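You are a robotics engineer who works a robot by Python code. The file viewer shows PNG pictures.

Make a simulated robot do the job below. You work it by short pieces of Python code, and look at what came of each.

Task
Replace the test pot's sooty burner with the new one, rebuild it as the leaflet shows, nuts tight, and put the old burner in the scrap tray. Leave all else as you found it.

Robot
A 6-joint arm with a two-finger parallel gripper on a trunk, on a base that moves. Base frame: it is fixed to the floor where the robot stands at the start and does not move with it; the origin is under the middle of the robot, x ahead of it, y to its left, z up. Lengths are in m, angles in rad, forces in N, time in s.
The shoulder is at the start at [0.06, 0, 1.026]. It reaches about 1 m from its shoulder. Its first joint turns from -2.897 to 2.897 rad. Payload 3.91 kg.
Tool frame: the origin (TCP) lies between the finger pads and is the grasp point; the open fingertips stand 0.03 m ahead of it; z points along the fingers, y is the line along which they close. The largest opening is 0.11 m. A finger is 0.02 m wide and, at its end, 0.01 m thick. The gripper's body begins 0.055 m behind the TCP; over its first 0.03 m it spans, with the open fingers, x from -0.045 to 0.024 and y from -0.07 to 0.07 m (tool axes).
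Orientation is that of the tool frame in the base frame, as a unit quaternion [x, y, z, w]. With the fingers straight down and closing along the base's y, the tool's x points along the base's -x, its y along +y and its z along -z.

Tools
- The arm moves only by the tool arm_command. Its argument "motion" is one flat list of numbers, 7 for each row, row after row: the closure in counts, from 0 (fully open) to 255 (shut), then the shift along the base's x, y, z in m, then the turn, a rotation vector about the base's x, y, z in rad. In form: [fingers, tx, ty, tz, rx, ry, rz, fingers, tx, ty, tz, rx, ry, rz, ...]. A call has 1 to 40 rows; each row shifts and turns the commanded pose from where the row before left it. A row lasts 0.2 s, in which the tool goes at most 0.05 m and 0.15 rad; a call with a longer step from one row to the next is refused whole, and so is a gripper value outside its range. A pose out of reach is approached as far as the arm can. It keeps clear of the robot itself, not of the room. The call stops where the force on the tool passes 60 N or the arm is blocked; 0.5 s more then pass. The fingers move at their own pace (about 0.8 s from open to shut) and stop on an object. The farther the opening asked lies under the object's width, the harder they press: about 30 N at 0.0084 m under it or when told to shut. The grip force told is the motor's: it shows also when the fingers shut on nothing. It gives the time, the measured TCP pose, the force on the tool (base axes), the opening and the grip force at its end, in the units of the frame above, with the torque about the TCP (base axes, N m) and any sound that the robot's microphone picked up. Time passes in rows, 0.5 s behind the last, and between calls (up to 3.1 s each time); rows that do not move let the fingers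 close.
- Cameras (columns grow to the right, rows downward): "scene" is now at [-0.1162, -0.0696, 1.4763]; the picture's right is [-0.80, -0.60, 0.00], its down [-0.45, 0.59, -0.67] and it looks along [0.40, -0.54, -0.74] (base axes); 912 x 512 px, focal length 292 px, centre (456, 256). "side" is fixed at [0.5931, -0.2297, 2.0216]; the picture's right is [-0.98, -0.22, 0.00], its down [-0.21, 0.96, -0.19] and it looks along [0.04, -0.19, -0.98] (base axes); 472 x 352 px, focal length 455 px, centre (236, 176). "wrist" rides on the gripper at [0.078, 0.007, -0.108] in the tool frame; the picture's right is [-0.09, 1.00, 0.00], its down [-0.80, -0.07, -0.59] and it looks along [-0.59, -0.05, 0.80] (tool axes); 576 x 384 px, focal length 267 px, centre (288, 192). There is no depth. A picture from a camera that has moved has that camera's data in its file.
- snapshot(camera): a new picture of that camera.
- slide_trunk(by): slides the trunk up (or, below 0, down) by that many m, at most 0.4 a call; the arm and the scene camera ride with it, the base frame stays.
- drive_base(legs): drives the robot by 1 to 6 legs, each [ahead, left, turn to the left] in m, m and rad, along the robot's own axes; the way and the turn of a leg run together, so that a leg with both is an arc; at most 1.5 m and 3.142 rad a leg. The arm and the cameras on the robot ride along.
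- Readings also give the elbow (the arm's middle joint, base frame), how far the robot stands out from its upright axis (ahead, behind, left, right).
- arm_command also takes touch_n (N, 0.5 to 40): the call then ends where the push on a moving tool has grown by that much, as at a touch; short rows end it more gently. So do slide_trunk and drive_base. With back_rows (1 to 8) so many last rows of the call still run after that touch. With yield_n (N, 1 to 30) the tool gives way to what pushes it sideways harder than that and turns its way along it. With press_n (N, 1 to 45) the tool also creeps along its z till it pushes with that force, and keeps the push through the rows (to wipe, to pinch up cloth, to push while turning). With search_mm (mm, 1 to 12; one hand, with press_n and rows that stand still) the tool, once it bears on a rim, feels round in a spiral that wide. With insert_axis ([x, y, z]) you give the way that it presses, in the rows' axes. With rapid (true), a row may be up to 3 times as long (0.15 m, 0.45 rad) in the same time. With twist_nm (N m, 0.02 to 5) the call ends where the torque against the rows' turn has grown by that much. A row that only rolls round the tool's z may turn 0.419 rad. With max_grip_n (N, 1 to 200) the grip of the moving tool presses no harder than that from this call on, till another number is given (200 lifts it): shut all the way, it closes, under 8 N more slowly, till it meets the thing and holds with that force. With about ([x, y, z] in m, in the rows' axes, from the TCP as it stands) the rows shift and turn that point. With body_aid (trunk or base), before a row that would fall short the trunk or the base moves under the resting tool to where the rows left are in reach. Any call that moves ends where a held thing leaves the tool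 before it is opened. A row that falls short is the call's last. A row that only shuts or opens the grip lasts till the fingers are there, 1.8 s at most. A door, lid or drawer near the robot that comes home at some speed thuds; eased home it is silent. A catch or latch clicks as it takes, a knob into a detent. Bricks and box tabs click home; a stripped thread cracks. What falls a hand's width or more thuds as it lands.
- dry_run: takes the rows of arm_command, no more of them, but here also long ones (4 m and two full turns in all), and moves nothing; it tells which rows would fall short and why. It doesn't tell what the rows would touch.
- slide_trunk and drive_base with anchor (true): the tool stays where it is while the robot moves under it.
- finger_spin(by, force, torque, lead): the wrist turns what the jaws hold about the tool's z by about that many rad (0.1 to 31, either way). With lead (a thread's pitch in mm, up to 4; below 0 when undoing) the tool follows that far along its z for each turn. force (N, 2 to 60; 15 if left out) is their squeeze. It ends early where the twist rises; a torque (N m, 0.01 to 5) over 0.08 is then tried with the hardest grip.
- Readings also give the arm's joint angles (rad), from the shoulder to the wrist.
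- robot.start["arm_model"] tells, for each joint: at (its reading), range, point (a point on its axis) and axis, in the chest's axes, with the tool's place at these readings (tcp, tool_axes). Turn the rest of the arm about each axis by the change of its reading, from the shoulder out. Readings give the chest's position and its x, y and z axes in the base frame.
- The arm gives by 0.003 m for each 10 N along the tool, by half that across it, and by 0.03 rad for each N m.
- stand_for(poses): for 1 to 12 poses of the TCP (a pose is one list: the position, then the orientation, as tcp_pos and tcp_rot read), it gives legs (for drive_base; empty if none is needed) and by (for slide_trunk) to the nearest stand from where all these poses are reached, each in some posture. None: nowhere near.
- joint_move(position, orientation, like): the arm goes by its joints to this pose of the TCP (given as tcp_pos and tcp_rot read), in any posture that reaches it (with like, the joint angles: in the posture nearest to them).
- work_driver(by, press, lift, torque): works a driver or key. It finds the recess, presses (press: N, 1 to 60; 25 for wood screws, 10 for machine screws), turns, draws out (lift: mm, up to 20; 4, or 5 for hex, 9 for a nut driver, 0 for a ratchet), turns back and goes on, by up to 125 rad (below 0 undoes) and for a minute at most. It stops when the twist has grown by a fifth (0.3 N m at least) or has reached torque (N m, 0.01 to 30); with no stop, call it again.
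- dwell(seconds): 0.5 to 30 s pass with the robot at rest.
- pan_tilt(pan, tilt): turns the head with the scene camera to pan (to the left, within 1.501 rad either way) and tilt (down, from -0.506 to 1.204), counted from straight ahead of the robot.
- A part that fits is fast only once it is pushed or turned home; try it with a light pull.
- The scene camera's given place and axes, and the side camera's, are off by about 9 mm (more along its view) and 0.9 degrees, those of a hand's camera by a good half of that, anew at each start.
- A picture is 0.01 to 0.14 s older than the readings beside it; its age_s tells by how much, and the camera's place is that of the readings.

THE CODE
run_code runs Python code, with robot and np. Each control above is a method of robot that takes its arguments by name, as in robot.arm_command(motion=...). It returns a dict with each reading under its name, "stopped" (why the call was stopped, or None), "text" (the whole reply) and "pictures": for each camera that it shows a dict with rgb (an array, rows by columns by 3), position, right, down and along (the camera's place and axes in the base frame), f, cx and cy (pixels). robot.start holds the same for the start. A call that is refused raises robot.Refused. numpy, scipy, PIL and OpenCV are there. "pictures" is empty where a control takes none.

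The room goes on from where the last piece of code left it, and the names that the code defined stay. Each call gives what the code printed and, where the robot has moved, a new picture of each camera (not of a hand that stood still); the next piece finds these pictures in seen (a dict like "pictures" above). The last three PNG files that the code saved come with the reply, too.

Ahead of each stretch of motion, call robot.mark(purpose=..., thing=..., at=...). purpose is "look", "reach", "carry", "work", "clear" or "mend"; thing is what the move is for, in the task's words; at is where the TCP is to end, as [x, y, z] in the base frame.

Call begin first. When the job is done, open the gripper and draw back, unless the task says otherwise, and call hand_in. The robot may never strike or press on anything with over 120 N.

Request:
begin()

```text
The code runs in /workdir/runs/start0.
time: 0.0
tcp_pos: [0.5059, 0.0491, 1.1215]
tcp_rot: [0.001, 1.0, 0.0, 0.0]
ft_force: [0.0, 0.0, 0.2]
wrist_torque: [-0.03, 0.0, 0.01]
grip_width: 0.11
gripper_force: 0.0
joint angles: [-0.257, 0.349, 0.0, 1.421, 0.0, 1.37, 0.257]
elbow: [0.1601, 0.0269, 1.4491]
trunk travel left (down, up): [-0.441, 0.099]
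robot x, y, heading: [-0.0007, 0.0038, -0.002]
stands out: [0.551, 0.28, 0.28, 0.28]
chest position: [0.0009, -0.0004, 1.0254]
chest axes: [[1.0, 0.0, -0.0008], [0.0, 1.0, -0.0002], [0.0008, 0.0002, 1.0]]
head pan, tilt: [-0.925, 0.834]
at 0 s; pictures: scene, wrist, side
```

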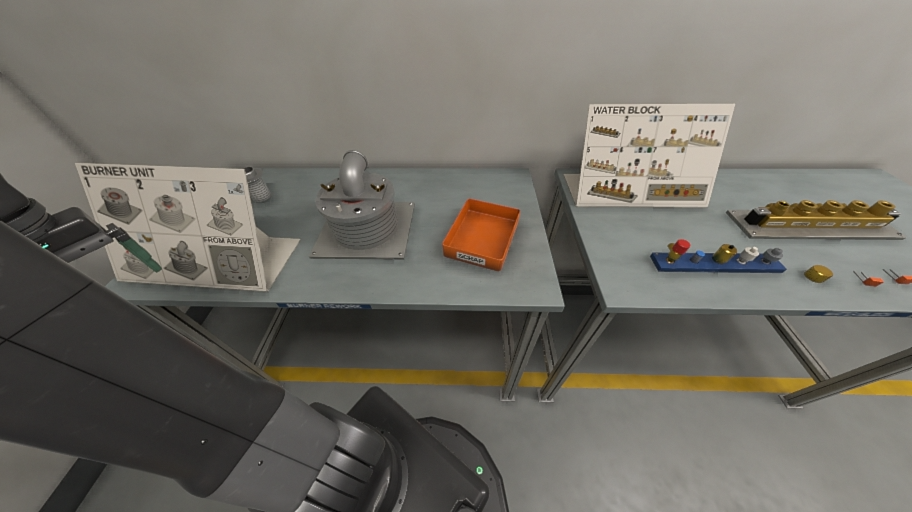

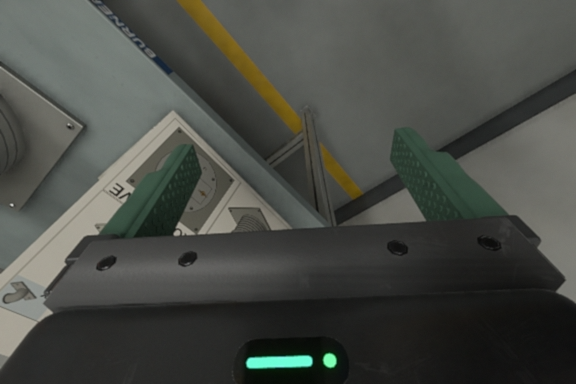

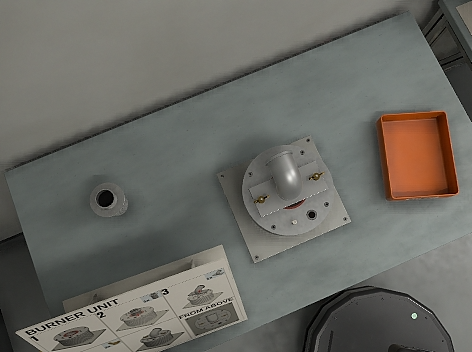

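```python
from PIL import Image
import cv2, json
print(robot.start.keys())
for k,v in robot.start.items():
    if k not in('pictures','text'): print(k,v)
P=robot.start['pictures']
for c,p in P.items():
    print(c,{k:v for k,v in p.items() if k!='rgb'})
def crop(p,x0,y0,x1,y1,s,name):
    im=Image.fromarray(np.asarray(p['rgb']).astype('uint8')).crop((x0,y0,x1,y1))
    im=im.resize((int((x1-x0)*s),int((y1-y0)*s)),Image.BICUBIC); im.save(name)
crop(P['scene'],65,150,305,300,6,'a.png')
crop(P['scene'],290,135,430,275,7,'b.png')
crop(P['side'],200,120,370,280,6,'c.png')
```

```text
dict_keys(['stopped', 'text', 'time', 'tcp_pos', 'tcp_rot', 'ft_force', 'wrist_torque', 'grip_width', 'gripper_force', 'joint angles', 'elbow', 'trunk travel left (down, up)', 'robot x, y, heading', 'stands out', 'chest position', 'chest axes', 'head pan, tilt', 'pictures', 'arm_model'])
stopped None
time 0.0
tcp_pos [0.5059, 0.0491, 1.1215]
tcp_rot [0.001, 1.0, 0.0, 0.0]
ft_force [0.0, 0.0, 0.2]
wrist_torque [-0.03, 0.0, 0.01]
grip_width 0.11
gripper_force 0.0
joint angles [-0.257, 0.349, 0.0, 1.421, 0.0, 1.37, 0.257]
elbow [0.1601, 0.0269, 1.4491]
trunk travel left (down, up) [-0.441, 0.099]
robot x, y, heading [-0.0007, 0.0038, -0.002]
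stands out [0.551, 0.28, 0.28, 0.28]
chest position [0.0009, -0.0004, 1.0254]
chest axes [[1.0, 0.0, -0.0008], [0.0, 1.0, -0.0002], [0.0008, 0.0002, 1.0]]
head pan, tilt [-0.925, 0.834]
arm_model {'at': [-0.25674, 0.34941, 0.0, 1.4214, 0.0, 1.37078, 0.25674], 'range': [[-2.86234, 2.86234], [-1.46608, 2.05949], [0.0, 0.0], [0.03491, 2.6529], [-2.86234, 2.86234], [-2.00713, 2.00713], [-3.00197, 3.00197]], 'point': [[0.0594, -0.0002, -0.1798], [0.0592, -0.0002, 0.0002], [0.1019, 0.011, 0.1214], [0.1559, 0.0251, 0.4214], [0.2555, 0.0513, 0.3496], [0.5041, 0.0493, 0.3011], [0.5042, 0.0493, 0.2311]], 'axis': [[0.0008, 0.0002, -1.0], [-0.2539, 0.9672, 0.0], [0.0, 0.0, 0.0], [-0.2539, 0.9672, 0.0], [0.9481, 0.2489, -0.198], [-0.2539, 0.9672, 0.0], [0.0008, 0.0002, -1.0]], 'slides': [False, False, False, False, False, False, False], 'tcp': [0.5043, 0.0493, 0.0961], 'tool_axes': [[-1.0, 0.0, -0.0008], [0.0, 1.0, 0.0002], [0.0008, 0.0002, -1.0]]}
scene {'position': array([-0.1162, -0.0696,  1.4763]), 'right': array([-7.987e-01, -6.017e-01,  7.000e-04]), 'down': array([-0.4465,  0.5919, -0.671 ]), 'along': array([ 0.4033, -0.5363, -0.7415]), 'f': 291.8, 'cx': 456.0, 'cy': 256.0, 'age_s': 0.026}
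wrist {'position': array([0.4274, 0.0568, 1.2294]), 'right': array([ 8.89e-02,  9.96e-01, -9.00e-04]), 'down': array([ 0.8014, -0.071 ,  0.5939]), 'along': array([ 0.5915, -0.0535, -0.8045]), 'f': 267.3, 'cx': 288.0, 'cy': 192.0, 'age_s': 0.019}
side {'position': array([ 0.5931, -0.2297,  2.0216]), 'right': array([-0.9765, -0.2156,  0.    ]), 'down': array([-0.2116,  0.9585, -0.1909]), 'along': array([ 0.0412, -0.1864, -0.9816]), 'f': 454.7, 'cx': 236.0, 'cy': 176.0, 'age_s': 0.101}
at 0 s; pictures: a.png, b.png, c.png
```

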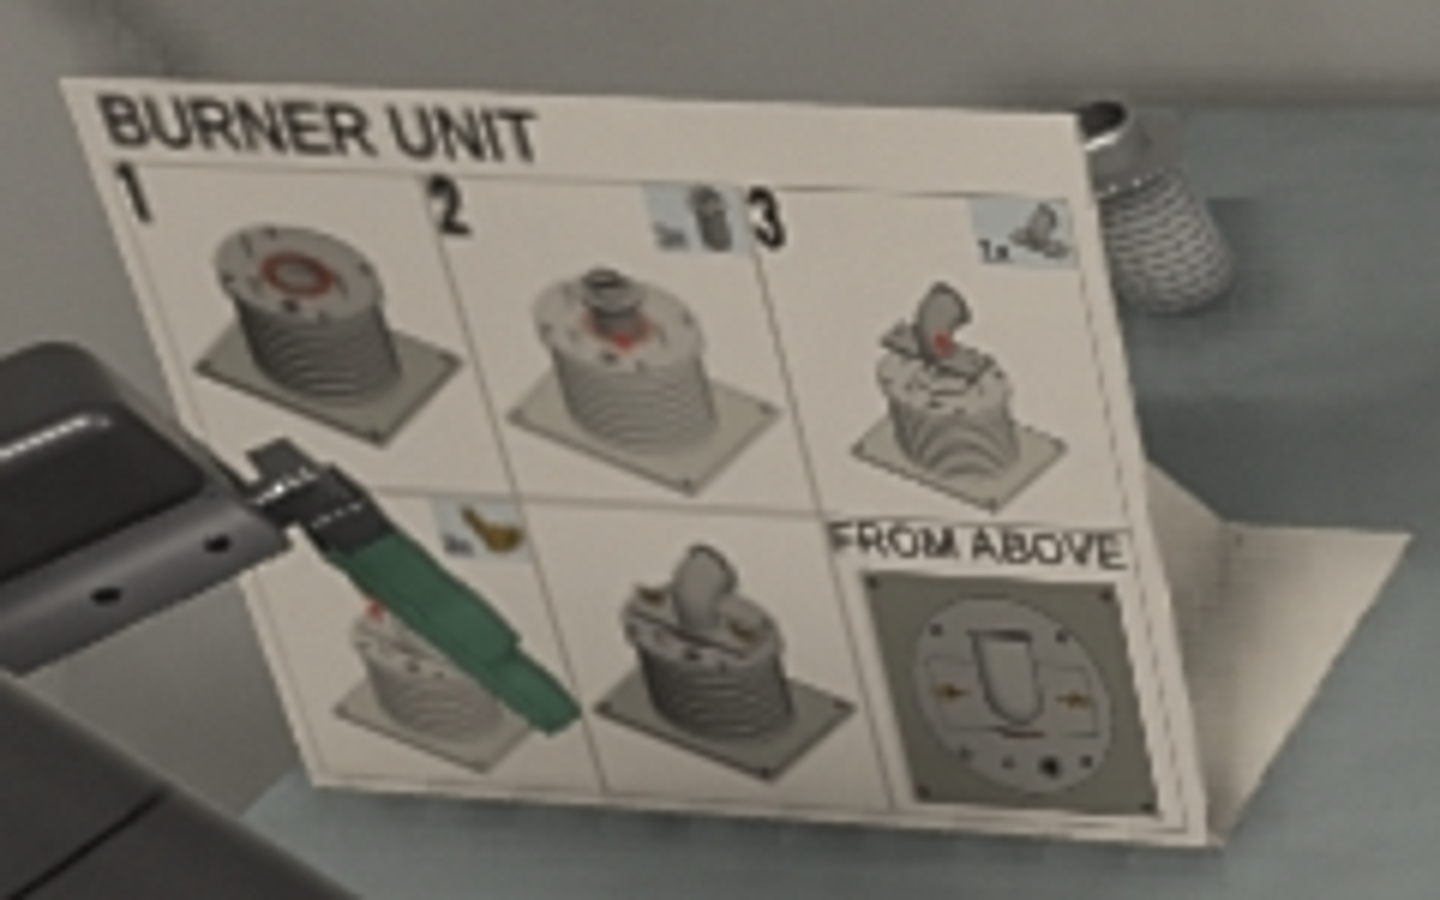

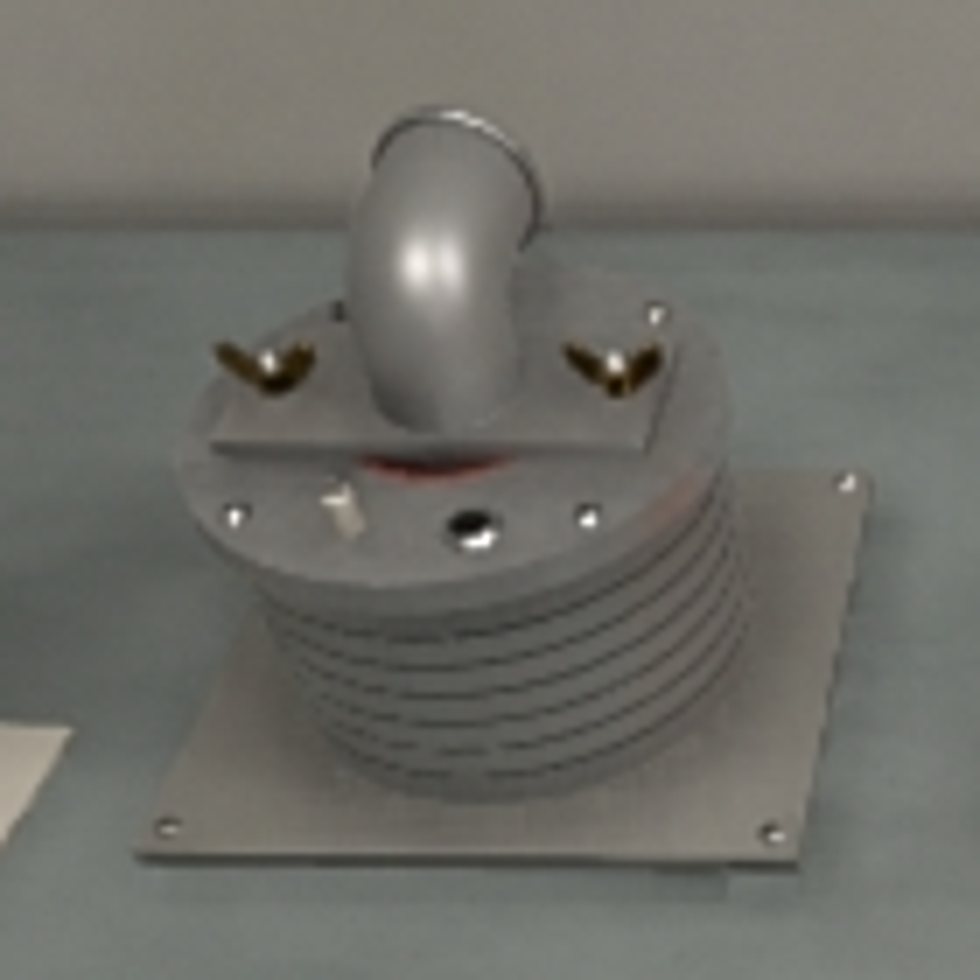

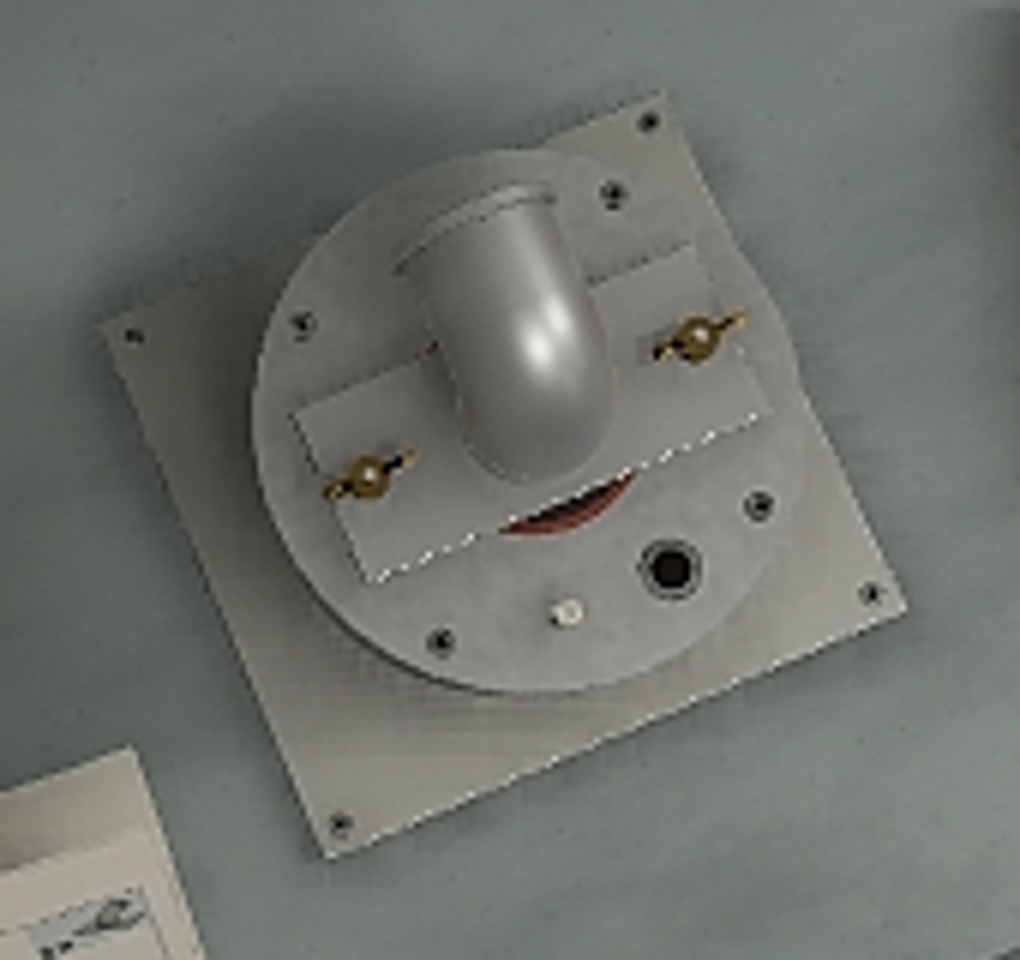

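```python
def ray(p,u,v):
    d=np.array(p['along'])+np.array(p['right'])*(u-p['cx'])/p['f']+np.array(p['down'])*(v-p['cy'])/p['f']
    return np.array(p['position']),d/np.linalg.norm(d)
def tri(*obs):
    A=np.zeros((3,3));b=np.zeros(3);R=[]
    for p,u,v in obs:
        o,d=ray(p,u,v);M=np.eye(3)-np.outer(d,d);A+=M;b+=M@o;R.append((o,M))
    x=np.linalg.solve(A,b)
    return x,[float(np.linalg.norm(M@(x-o))) for o,M in R]
def onz(p,u,v,z):
    o,d=ray(p,u,v);return o+d*(z-o[2])/d[2]
def proj(p,x):
    r=np.array(x)-np.array(p['position']);z=r@np.array(p['along'])
    return np.array([p['cx']+p['f']*(r@np.array(p['right']))/z,p['cy']+p['f']*(r@np.array(p['down']))/z]).T
def avg(cam,n=6):
    ps=[robot.snapshot(camera=cam)['pictures'][cam] for i in range(n)]
    p=dict(ps[-1]);p['rgb']=np.mean([q['rgb'].astype(float) for q in ps],0);return p
np.set_printoptions(precision=4,suppress=True)
S0=avg('scene');D0=avg('side');W0=avg('wrist')
sc=lambda x,y:(S0,290+x/7,135+y/7)
sd=lambda x,y:(D0,200+x/6,120+y/6)
for n,a,b in [('nutL',(268,362),(369,475)),('nutR',(616,364),(701,337)),('screw FL',(168,828),(340,824)),('screw FR',(771,832),(871,594)),('screw BR',(847,483),(649,121)),('top FL',(236,515),(441,641)),('top FR',(588,517),(759,505)),('top BR',(655,314),(613,194)),('sight',(470,525),(671,568))]:
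    print(n,*tri(sc(*a),sd(*b)))
crop(D0,0,230,260,352,5,'a.png')
crop(W0,0,90,300,384,4,'b.png')
crop(D0,70,160,150,240,10,'c.png')
```

```text
nutL [ 0.5656 -0.3892  1.0146] [0.007893507906310264, 0.007893507906310243]
nutR [ 0.4539 -0.4669  1.0169] [0.008092158316313337, 0.008092158316313441]
screw FL [ 0.544  -0.2666  0.8682] [0.009101844719212162, 0.009101844719212226]
screw FR [ 0.3439 -0.408   0.8733] [0.009611640652207465, 0.009611640652207543]
screw BR [ 0.4729 -0.5909  0.8732] [0.009953903124759115, 0.009953903124759243]
top FL [ 0.5259 -0.3368  0.9925] [0.007875625907409534, 0.007875625907409525]
top FR [ 0.4176 -0.4131  0.9944] [0.008261938542358405, 0.008261938542358344]
top BR [ 0.4944 -0.5202  0.995 ] [0.00824864953854544, 0.008248649538545271]
sight [ 0.4464 -0.3821  0.9967] [0.008282893091313628, 0.008282893091313635]
at 0 s; pictures: a.png, b.png, c.png
```

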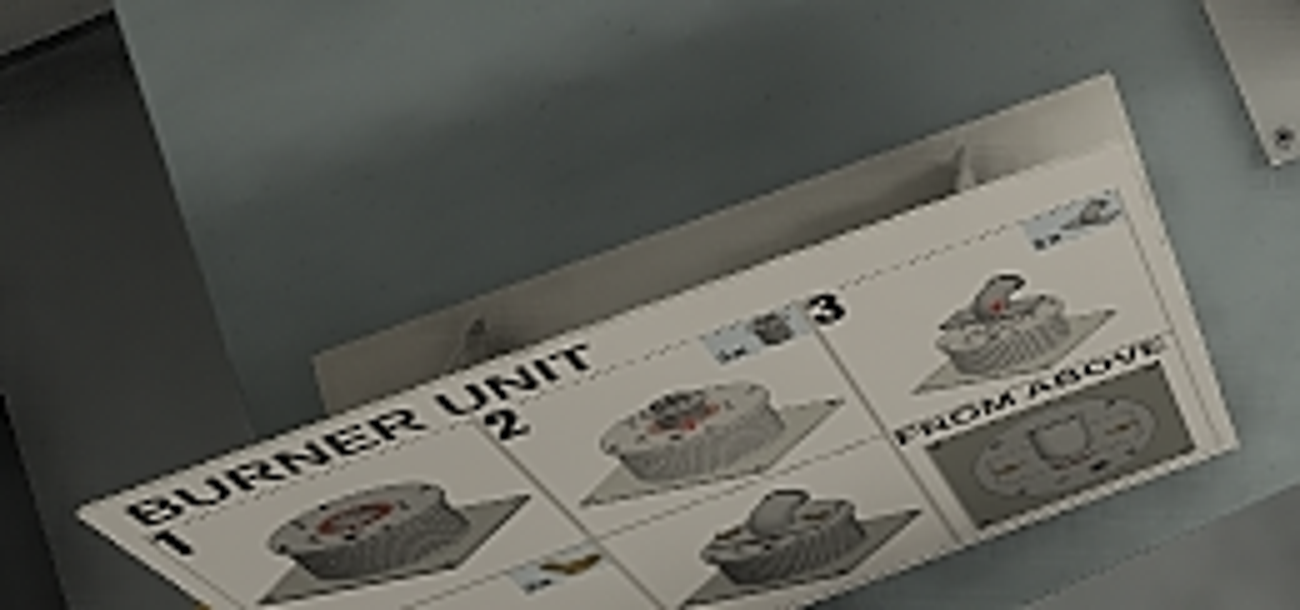

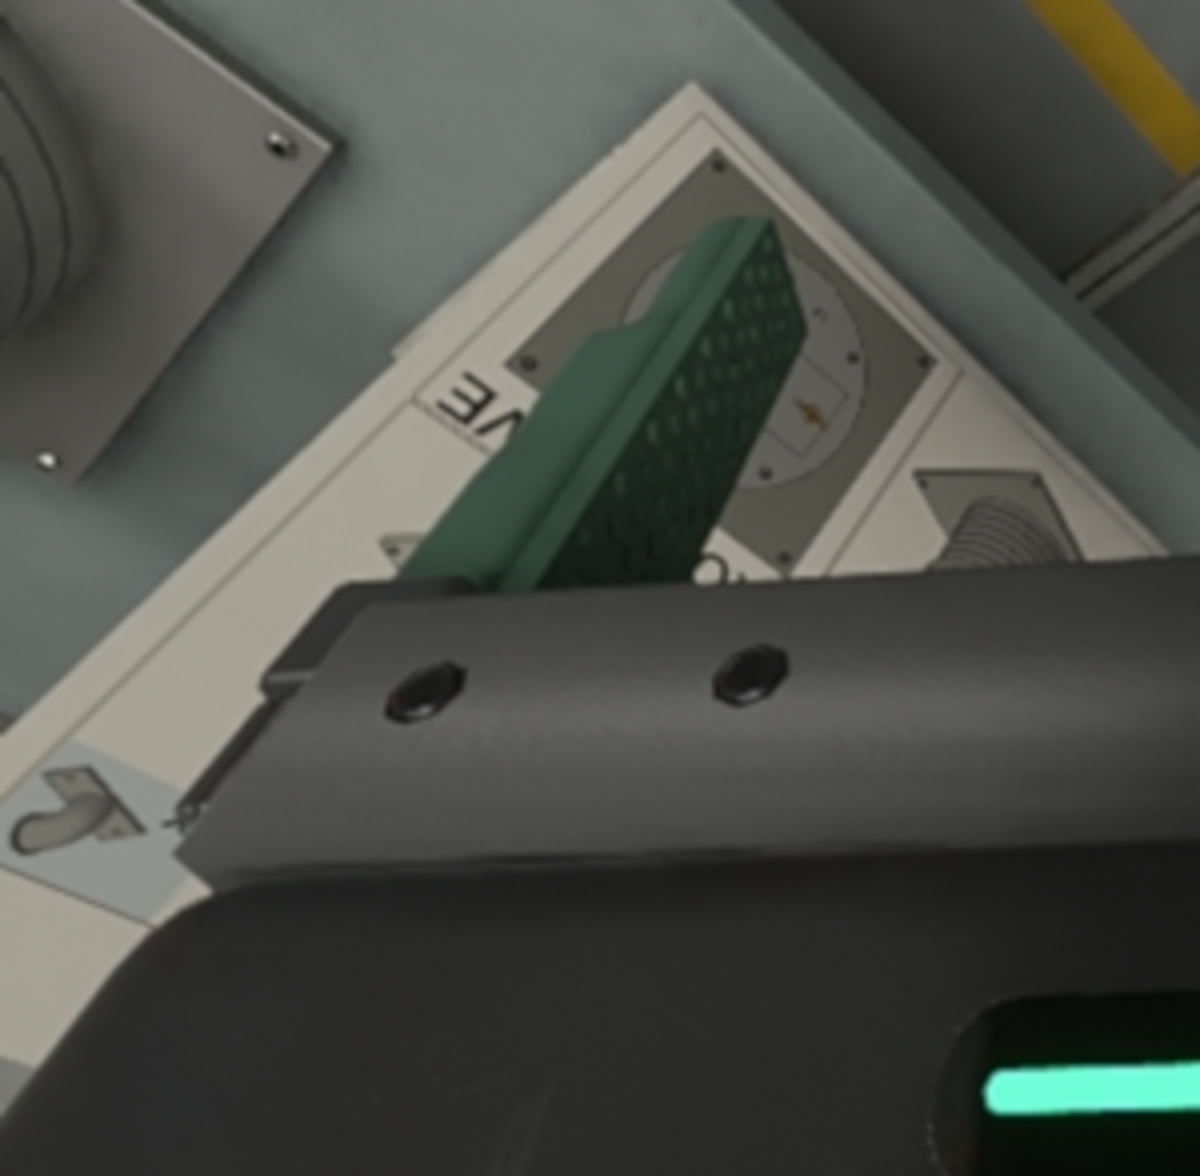

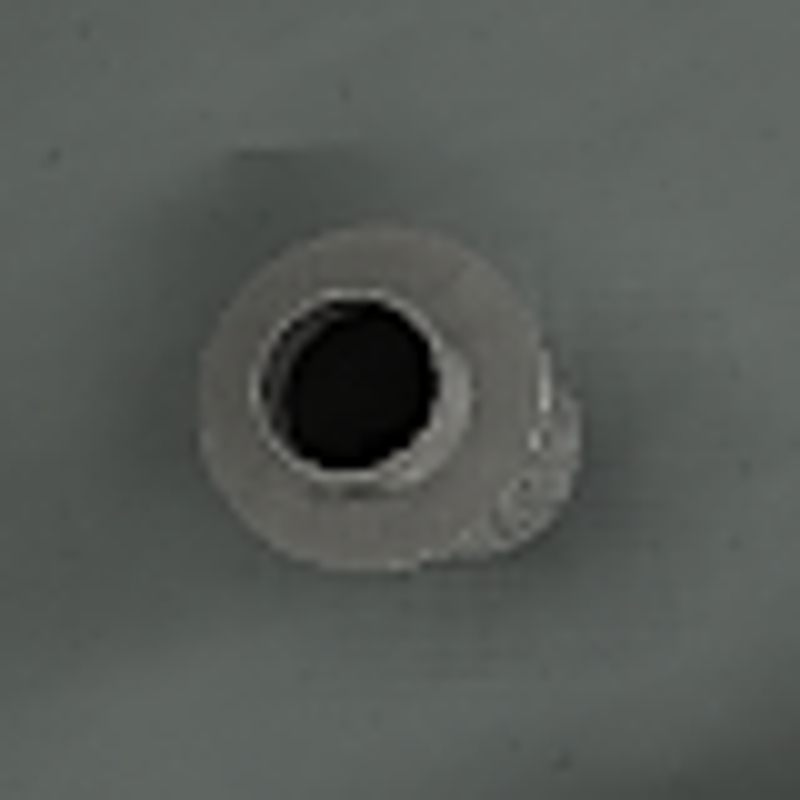

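```python
crop(S0,420,150,600,330,6,'a.png')
crop(D0,352,0,472,220,5,'b.png')
crop(S0,225,155,305,245,11,'c.png')
```

```text
at 0 s; pictures: a.png, b.png, c.png
```

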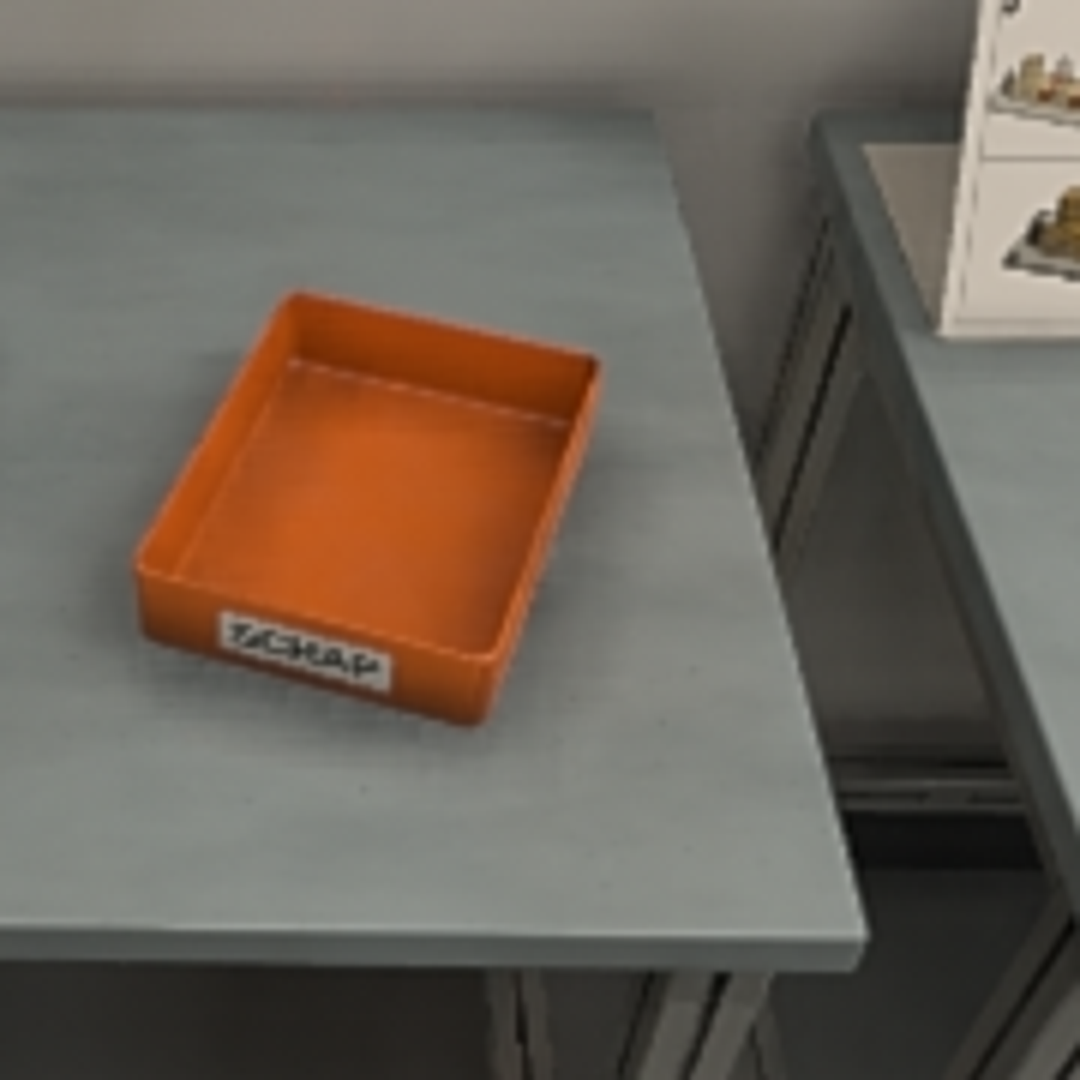

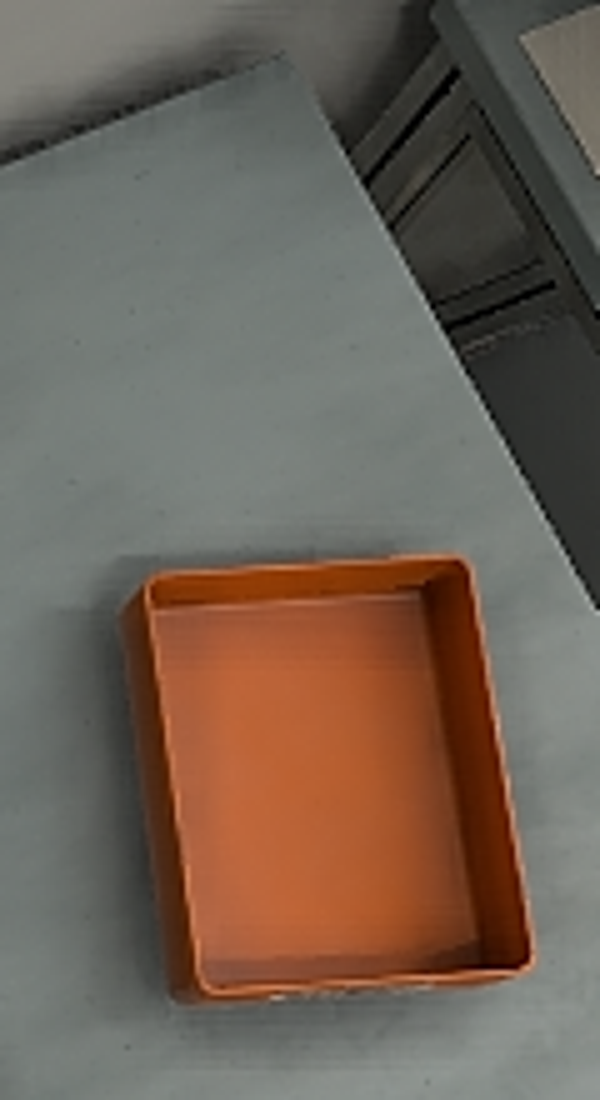

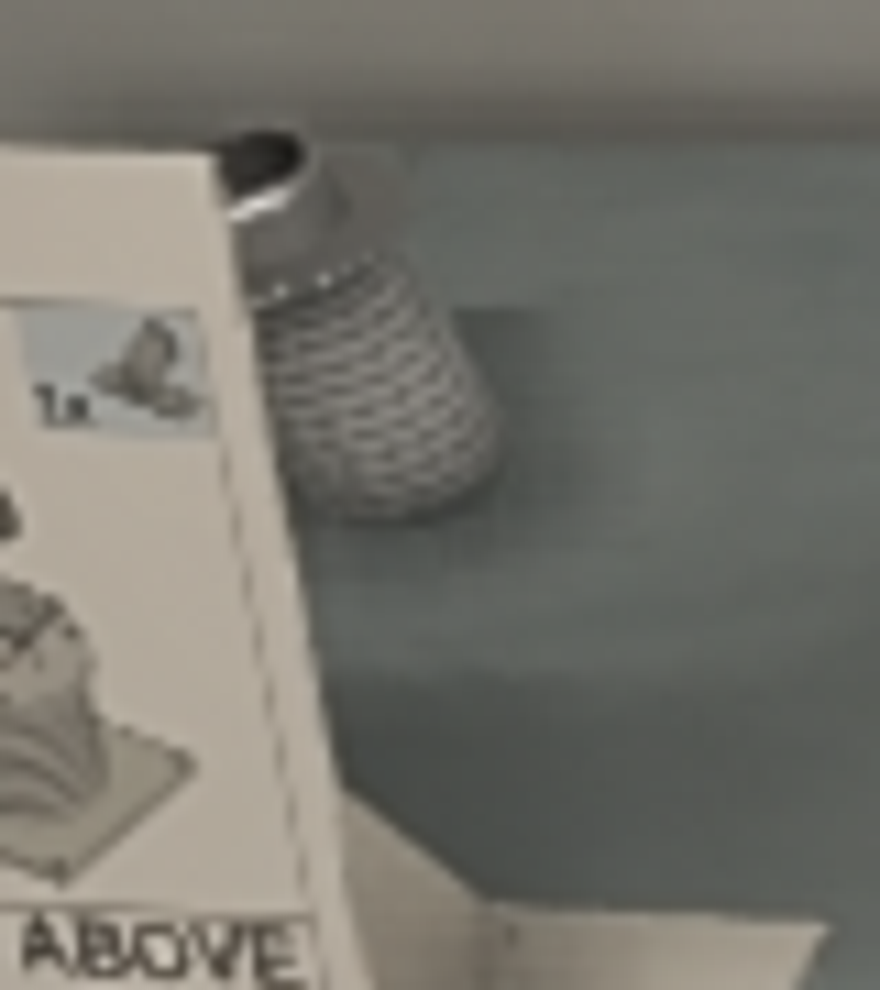

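```python
th=np.radians(35.1);U=np.array([np.cos(th),np.sin(th),0]);B=np.array([np.sin(th),-np.cos(th),0]);Z=np.array([0,0,1.])
ab=lambda x:np.array([x@U,x@B,x[2]])
obs={}
def add(n,*o): obs.setdefault(n,[]).extend(o)
for n,a,b in [('nutL',(268,362),(369,475)),('nutR',(616,364),(701,337)),('sFL',(168,828),(340,824)),('sFR',(771,832),(871,594)),('sBR',(847,483),(649,121)),('tFL',(236,515),(441,641)),('tFR',(588,517),(759,505)),('tBR',(655,314),(613,194)),('sight',(470,525),(671,568))]:
    add(n,sc(*a),sd(*b))
add('sFL',(W0,280/4,90+145/4))
add('sBL',sd(134,335),(W0,47/4,90+461/4))
s2=lambda x,y:(S0,420+x/6,150+y/6);d2=lambda x,y:(D0,352+x/5,y/5)
add('tabBR',s2(652,110),d2(283,53))
add('trBL',s2(292,293),d2(148,576));add('trBR',s2(600,357),d2(467,558));add('trFR',s2(497,660),d2(531,970));add('trFL',s2(139,568),d2(203,992))
add('wb',s2(862,145),d2(521,37))
add('newtop',(S0,225+255/11,155+165/11),(D0,70+35,160+38.5))
s3=lambda x,y:(S0,65+x/6,150+y/6);d3=lambda x,y:(D0,x/5,230+y/5)
add('lfTL',s3(62,78),d3(76,511));add('lfTR',s3(1078,116),d3(1122,143));add('lfBR',s3(1208,845),d3(1238,445),(W0,692/4,90+82/4));add('lfFoot',s3(1412,536),d3(1110,73))
for n,o in obs.items():
    x,e=tri(*o);print(n,x,ab(x),np.round(e,4))
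print('front edge',ab(onz(*s2(866,935),0.866)),ab(onz(S0,100,298,0.866)))
print('left end',ab(onz(D0,6,171,0.866)))
```

```text
nutL [ 0.5656 -0.3892  1.0146] [0.239  0.6437 1.0146] [0.0079 0.0079]
nutR [ 0.4539 -0.4669  1.0169] [0.1029 0.643  1.0169] [0.0081 0.0081]
sFL [ 0.5465 -0.2665  0.8674] [0.2939 0.5323 0.8674] [0.0099 0.0087 0.0034]
sFR [ 0.3439 -0.408   0.8733] [0.0467 0.5316 0.8733] [0.0096 0.0096]
sBR [ 0.4729 -0.5909  0.8732] [0.0472 0.7554 0.8732] [0.01 0.01]
tFL [ 0.5259 -0.3368  0.9925] [0.2366 0.5779 0.9925] [0.0079 0.0079]
tFR [ 0.4176 -0.4131  0.9944] [0.1042 0.5781 0.9944] [0.0083 0.0083]
tBR [ 0.4944 -0.5202  0.995 ] [0.1054 0.7099 0.995 ] [0.0082 0.0082]
sight [ 0.4464 -0.3821  0.9967] [0.1455 0.5693 0.9967] [0.0083 0.0083]
sBL [ 0.6751 -0.4406  0.8747] [0.2989 0.7487 0.8747] [0.0006 0.0006]
tabBR [ 0.2658 -1.0188  0.8721] [-0.3684  0.9864  0.8721] [0.0122 0.0122]
trBL [ 0.3055 -0.6824  0.9148] [-0.1424  0.734   0.9148] [0.0095 0.0095]
trBR [ 0.149  -0.7243  0.9211] [-0.2946  0.6783  0.9211] [0.01 0.01]
trFR [ 0.0886 -0.5229  0.9168] [-0.2282  0.4787  0.9168] [0.0114 0.0114]
trFL [ 0.2454 -0.4779  0.913 ] [-0.074   0.5321  0.913 ] [0.0105 0.0105]
wb [ 0.1404 -1.0511  0.8788] [-0.4895  0.9407  0.8788] [0.0112 0.0112]
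newtop [ 0.9227 -0.323   0.9655] [0.5691 0.7948 0.9655] [0.0118 0.0118]
lfTL [ 0.9756 -0.022   1.1145] [0.7855 0.579  1.1145] [0.0066 0.0066]
lfTR [ 0.6158 -0.2432  1.1207] [0.364  0.553  1.1207] [0.0077 0.0077]
lfBR [ 0.5387 -0.1161  0.8609] [0.374  0.4048 0.8609] [0.0099 0.0086 0.0042]
lfFoot [ 0.6359 -0.2791  0.8591] [0.3598 0.594  0.8591] [0.0093 0.0093]
front edge [-0.3873  0.3869  0.866 ] [0.765  0.3711 0.866 ]
left end [0.8123 0.9784 0.866 ]
at 0 s; pictures: none, as the robot has not moved
```

```python
from scipy.spatial.transform import Rotation as Rot
from scipy.optimize import least_squares
AM=robot.start['arm_model']
def fk(q):
    R=np.eye(3);t=np.zeros(3);pts=[]
    for i in range(7):
        p=np.array(AM['point'][i]);a=np.array(AM['axis'][i]);pts.append(R@p+t)
        if np.linalg.norm(a)<.5: continue
        Ri=Rot.from_rotvec(a/np.linalg.norm(a)*(q[i]-AM['at'][i])).as_matrix()
        t=t+R@(p-Ri@p);R=R@Ri
    return R@np.array(AM['tcp'])+t,R@np.array(AM['tool_axes']).T,pts
def Rdown(psi):
    x=np.array([np.cos(psi),np.sin(psi),0]);z=-Z;return np.column_stack([x,np.cross(z,x),z])
W=lambda a,b,z:a*U+b*B+z*Z
def ik(p,R,chest,q0):
    def f(q):
        x,Rq,_=fk(q);return np.r_[x+chest-p,0.3*Rot.from_matrix(Rq@R.T).as_rotvec(),q[2]]
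    s=least_squares(f,q0);return s.x,np.linalg.norm(s.fun)
psi0=th+np.pi/2  # camera toward the robot side
for (sa,sb) in [(0.27,0.06)]:
    chest=W(sa,sb,1.0254+0.085);print('base',chest)
    for n,p,psi in [('nutL',W(.239,.644,1.04),psi0),('nutR',W(.103,.644,1.04),psi0),('new',W(.569,.795,.975),psi0),('newup',W(.569,.795,1.15),psi0),('tray',W(-.185,.606,.98),psi0),('trayup',W(-.185,.606,1.12),psi0),('park',W(.17,.45,.92),psi0),('nutpark',W(0,.46,.9),psi0)]:
        q,e=ik(p,Rdown(psi),chest,np.array([1,.5,0,1.2,0,1.4,0]))
        pts=fk(q)[2];print(n,q.round(2),round(e,4),'elbow',ab(pts[3]+chest),'fore',ab(pts[4]+chest),'wrist',ab(pts[5]+chest))
qd=Rot.from_matrix(Rdown(psi0)).as_quat()
print(robot.stand_for(poses=[list(p)+list(qd) for p in [W(.569,.795,.975),W(.569,.795,1.15),W(-.185,.606,.98),W(.17,.45,.92),W(.239,.644,1.04)]])['text'])
```

```text
base [0.2554 0.1062 1.1104]
nutL [ 0.98  0.75  0.    1.31 -0.    1.08 -0.03] 0.0 elbow [0.3114 0.3517 1.4586] fore [0.3095 0.4297 1.3603] wrist [0.2391 0.644  1.245 ]
nutR [ 1.22  0.82  0.    1.18 -0.    1.14 -0.26] 0.0 elbow [0.2453 0.3649 1.4404] fore [0.2236 0.4459 1.347 ] wrist [0.1031 0.644  1.245 ]
new [ 0.53  1.26  0.    0.47 -0.    1.41  0.43] 0.0 elbow [0.4831 0.4528 1.2887] fore [0.5272 0.5484 1.2204] wrist [0.569 0.795 1.18 ]
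newup [ 0.53  1.19 -0.    0.15 -0.    1.81  0.43] 0.0 elbow [0.477  0.4393 1.3183] fore [0.5287 0.5517 1.297 ] wrist [0.569 0.795 1.355]
tray [ 1.64  1.18  0.    0.64 -0.    1.32 -0.69] 0.0 elbow [0.0787 0.3866 1.3216] fore [0.0158 0.4636 1.2449] wrist [-0.1849  0.606   1.185 ]
trayup [ 1.64  1.07  0.    0.46 -0.    1.61 -0.69] 0.0 elbow [0.0944 0.3673 1.3609] fore [0.0204 0.458  1.3155] wrist [-0.1849  0.606   1.325 ]
park [ 1.18  0.73  0.    1.91 -0.    0.5  -0.22] 0.0 elbow [0.2623 0.3374 1.4643] fore [0.2598 0.3491 1.3393] wrist [0.1701 0.45   1.125 ]
nutpark [ 1.54  0.89  0.    1.6  -0.    0.65 -0.58] 0.0 elbow [0.1525 0.346  1.4213] fore [0.136  0.3713 1.2995] wrist [0.0001 0.46   1.105 ]
legs: [[0.45, -0.15, 0.0], [0.0, 0.0, -0.262]]
by: -0.1
at 0 s; pictures: scene, wrist, side
```

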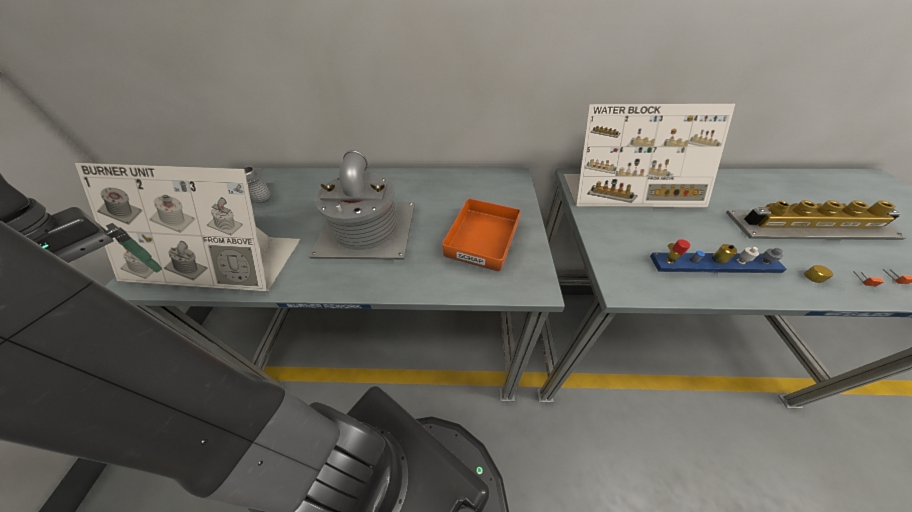

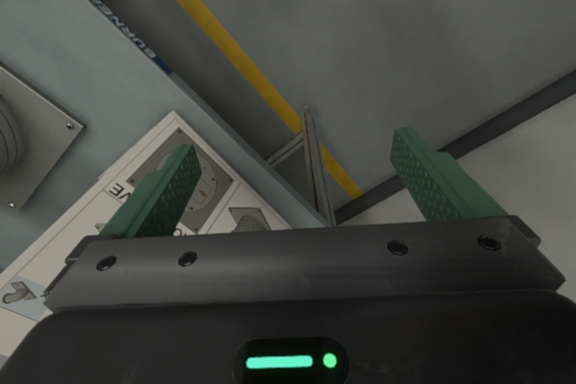

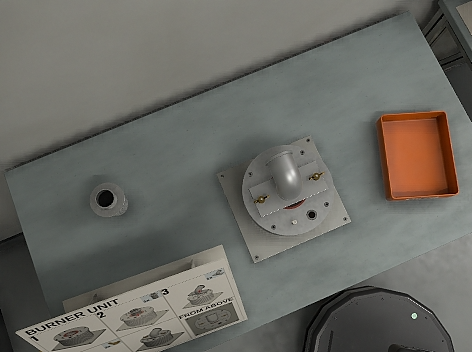

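```python
def show(r):
    print({k:r[k] for k in ('stopped','time','tcp_pos','tcp_rot','ft_force','wrist_torque','grip_width','gripper_force','joint angles') if k in r})
st=W(0.27,0.085,0)
robot.mark(purpose='reach',thing='test pot',at=[0.506+st[0],0.049+st[1],1.206])
r=robot.slide_trunk(by=0.085);show(r)
r=robot.drive_base(legs=[[float(st[0]),float(st[1]),0.0]]);print(r['text'])
```

```text
{'stopped': None, 'time': 1.6, 'tcp_pos': [0.5061, 0.0498, 1.2049], 'tcp_rot': [0.001, 1.0, 0.0, -0.001], 'ft_force': [-0.3, -0.3, -0.4], 'wrist_torque': [0.02, -0.02, 0.03], 'grip_width': 0.11, 'gripper_force': 0.1, 'joint angles': [-0.257, 0.351, 0.0, 1.421, 0.0, 1.37, 0.257]}
time: 3.9
tcp_pos: [0.7817, 0.1391, 1.2055]
tcp_rot: [-0.002, 1.0, 0.0, -0.001]
ft_force: [0.9, -0.8, 0.1]
wrist_torque: [0.01, 0.04, 0.01]
grip_width: 0.11
gripper_force: 0.1
joint angles: [-0.257, 0.351, 0.0, 1.421, 0.0, 1.372, 0.257]
elbow: [0.4324, 0.1142, 1.5299]
trunk travel left (down, up): [-0.526, 0.014]
robot x, y, heading: [0.2725, 0.0904, 0.003]
stands out: [0.552, 0.28, 0.28, 0.28]
chest position: [0.2763, 0.0871, 1.1105]
chest axes: [[1.0, 0.0048, -0.001], [-0.0048, 1.0, -0.0003], [0.001, 0.0003, 1.0]]
head pan, tilt: [-0.925, 0.834]
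at 4 s; pictures: scene, wrist, side
```

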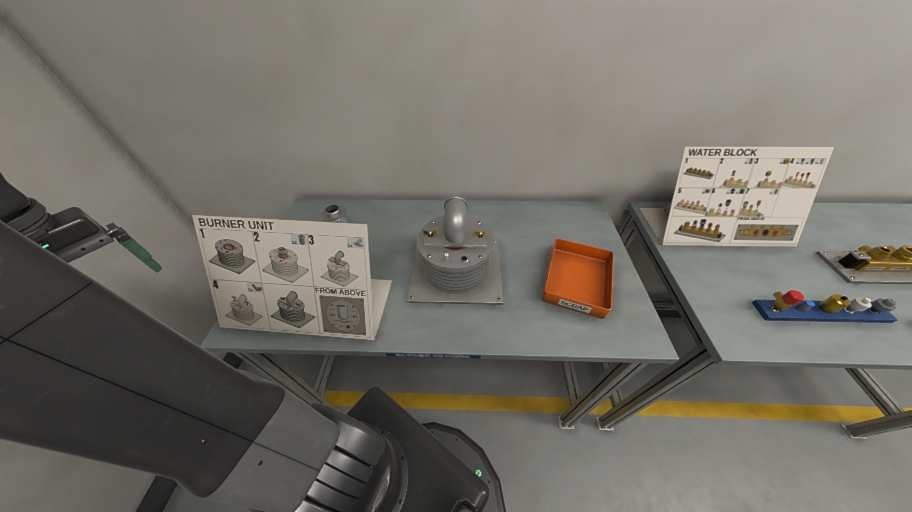

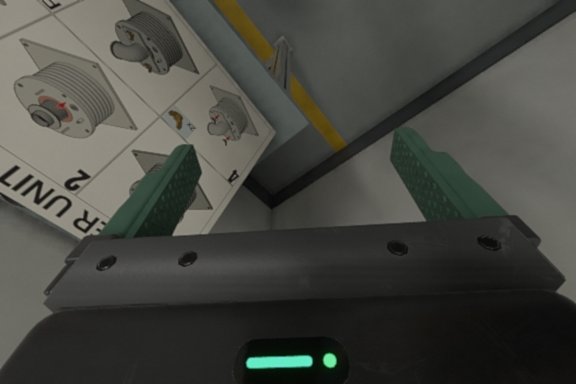

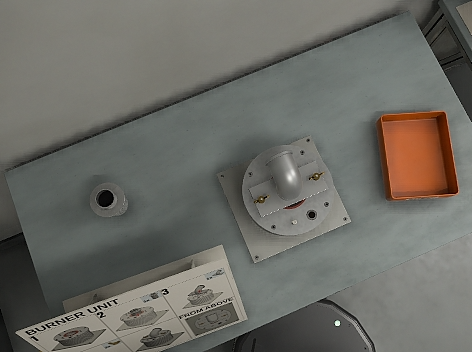

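```python
S1=avg('scene');W1=avg('wrist')
crop(S1,185,205,395,345,7,'a.png')
crop(S1,395,185,515,310,8,'b.png')
im=Image.fromarray(W1['rgb'].astype('uint8')).crop((0,0,290,240)).resize((1160,960),Image.BICUBIC).rotate(-140,Image.BICUBIC,expand=True);im.save('c.png')
```

```text
at 4 s; pictures: a.png, b.png, c.png
```

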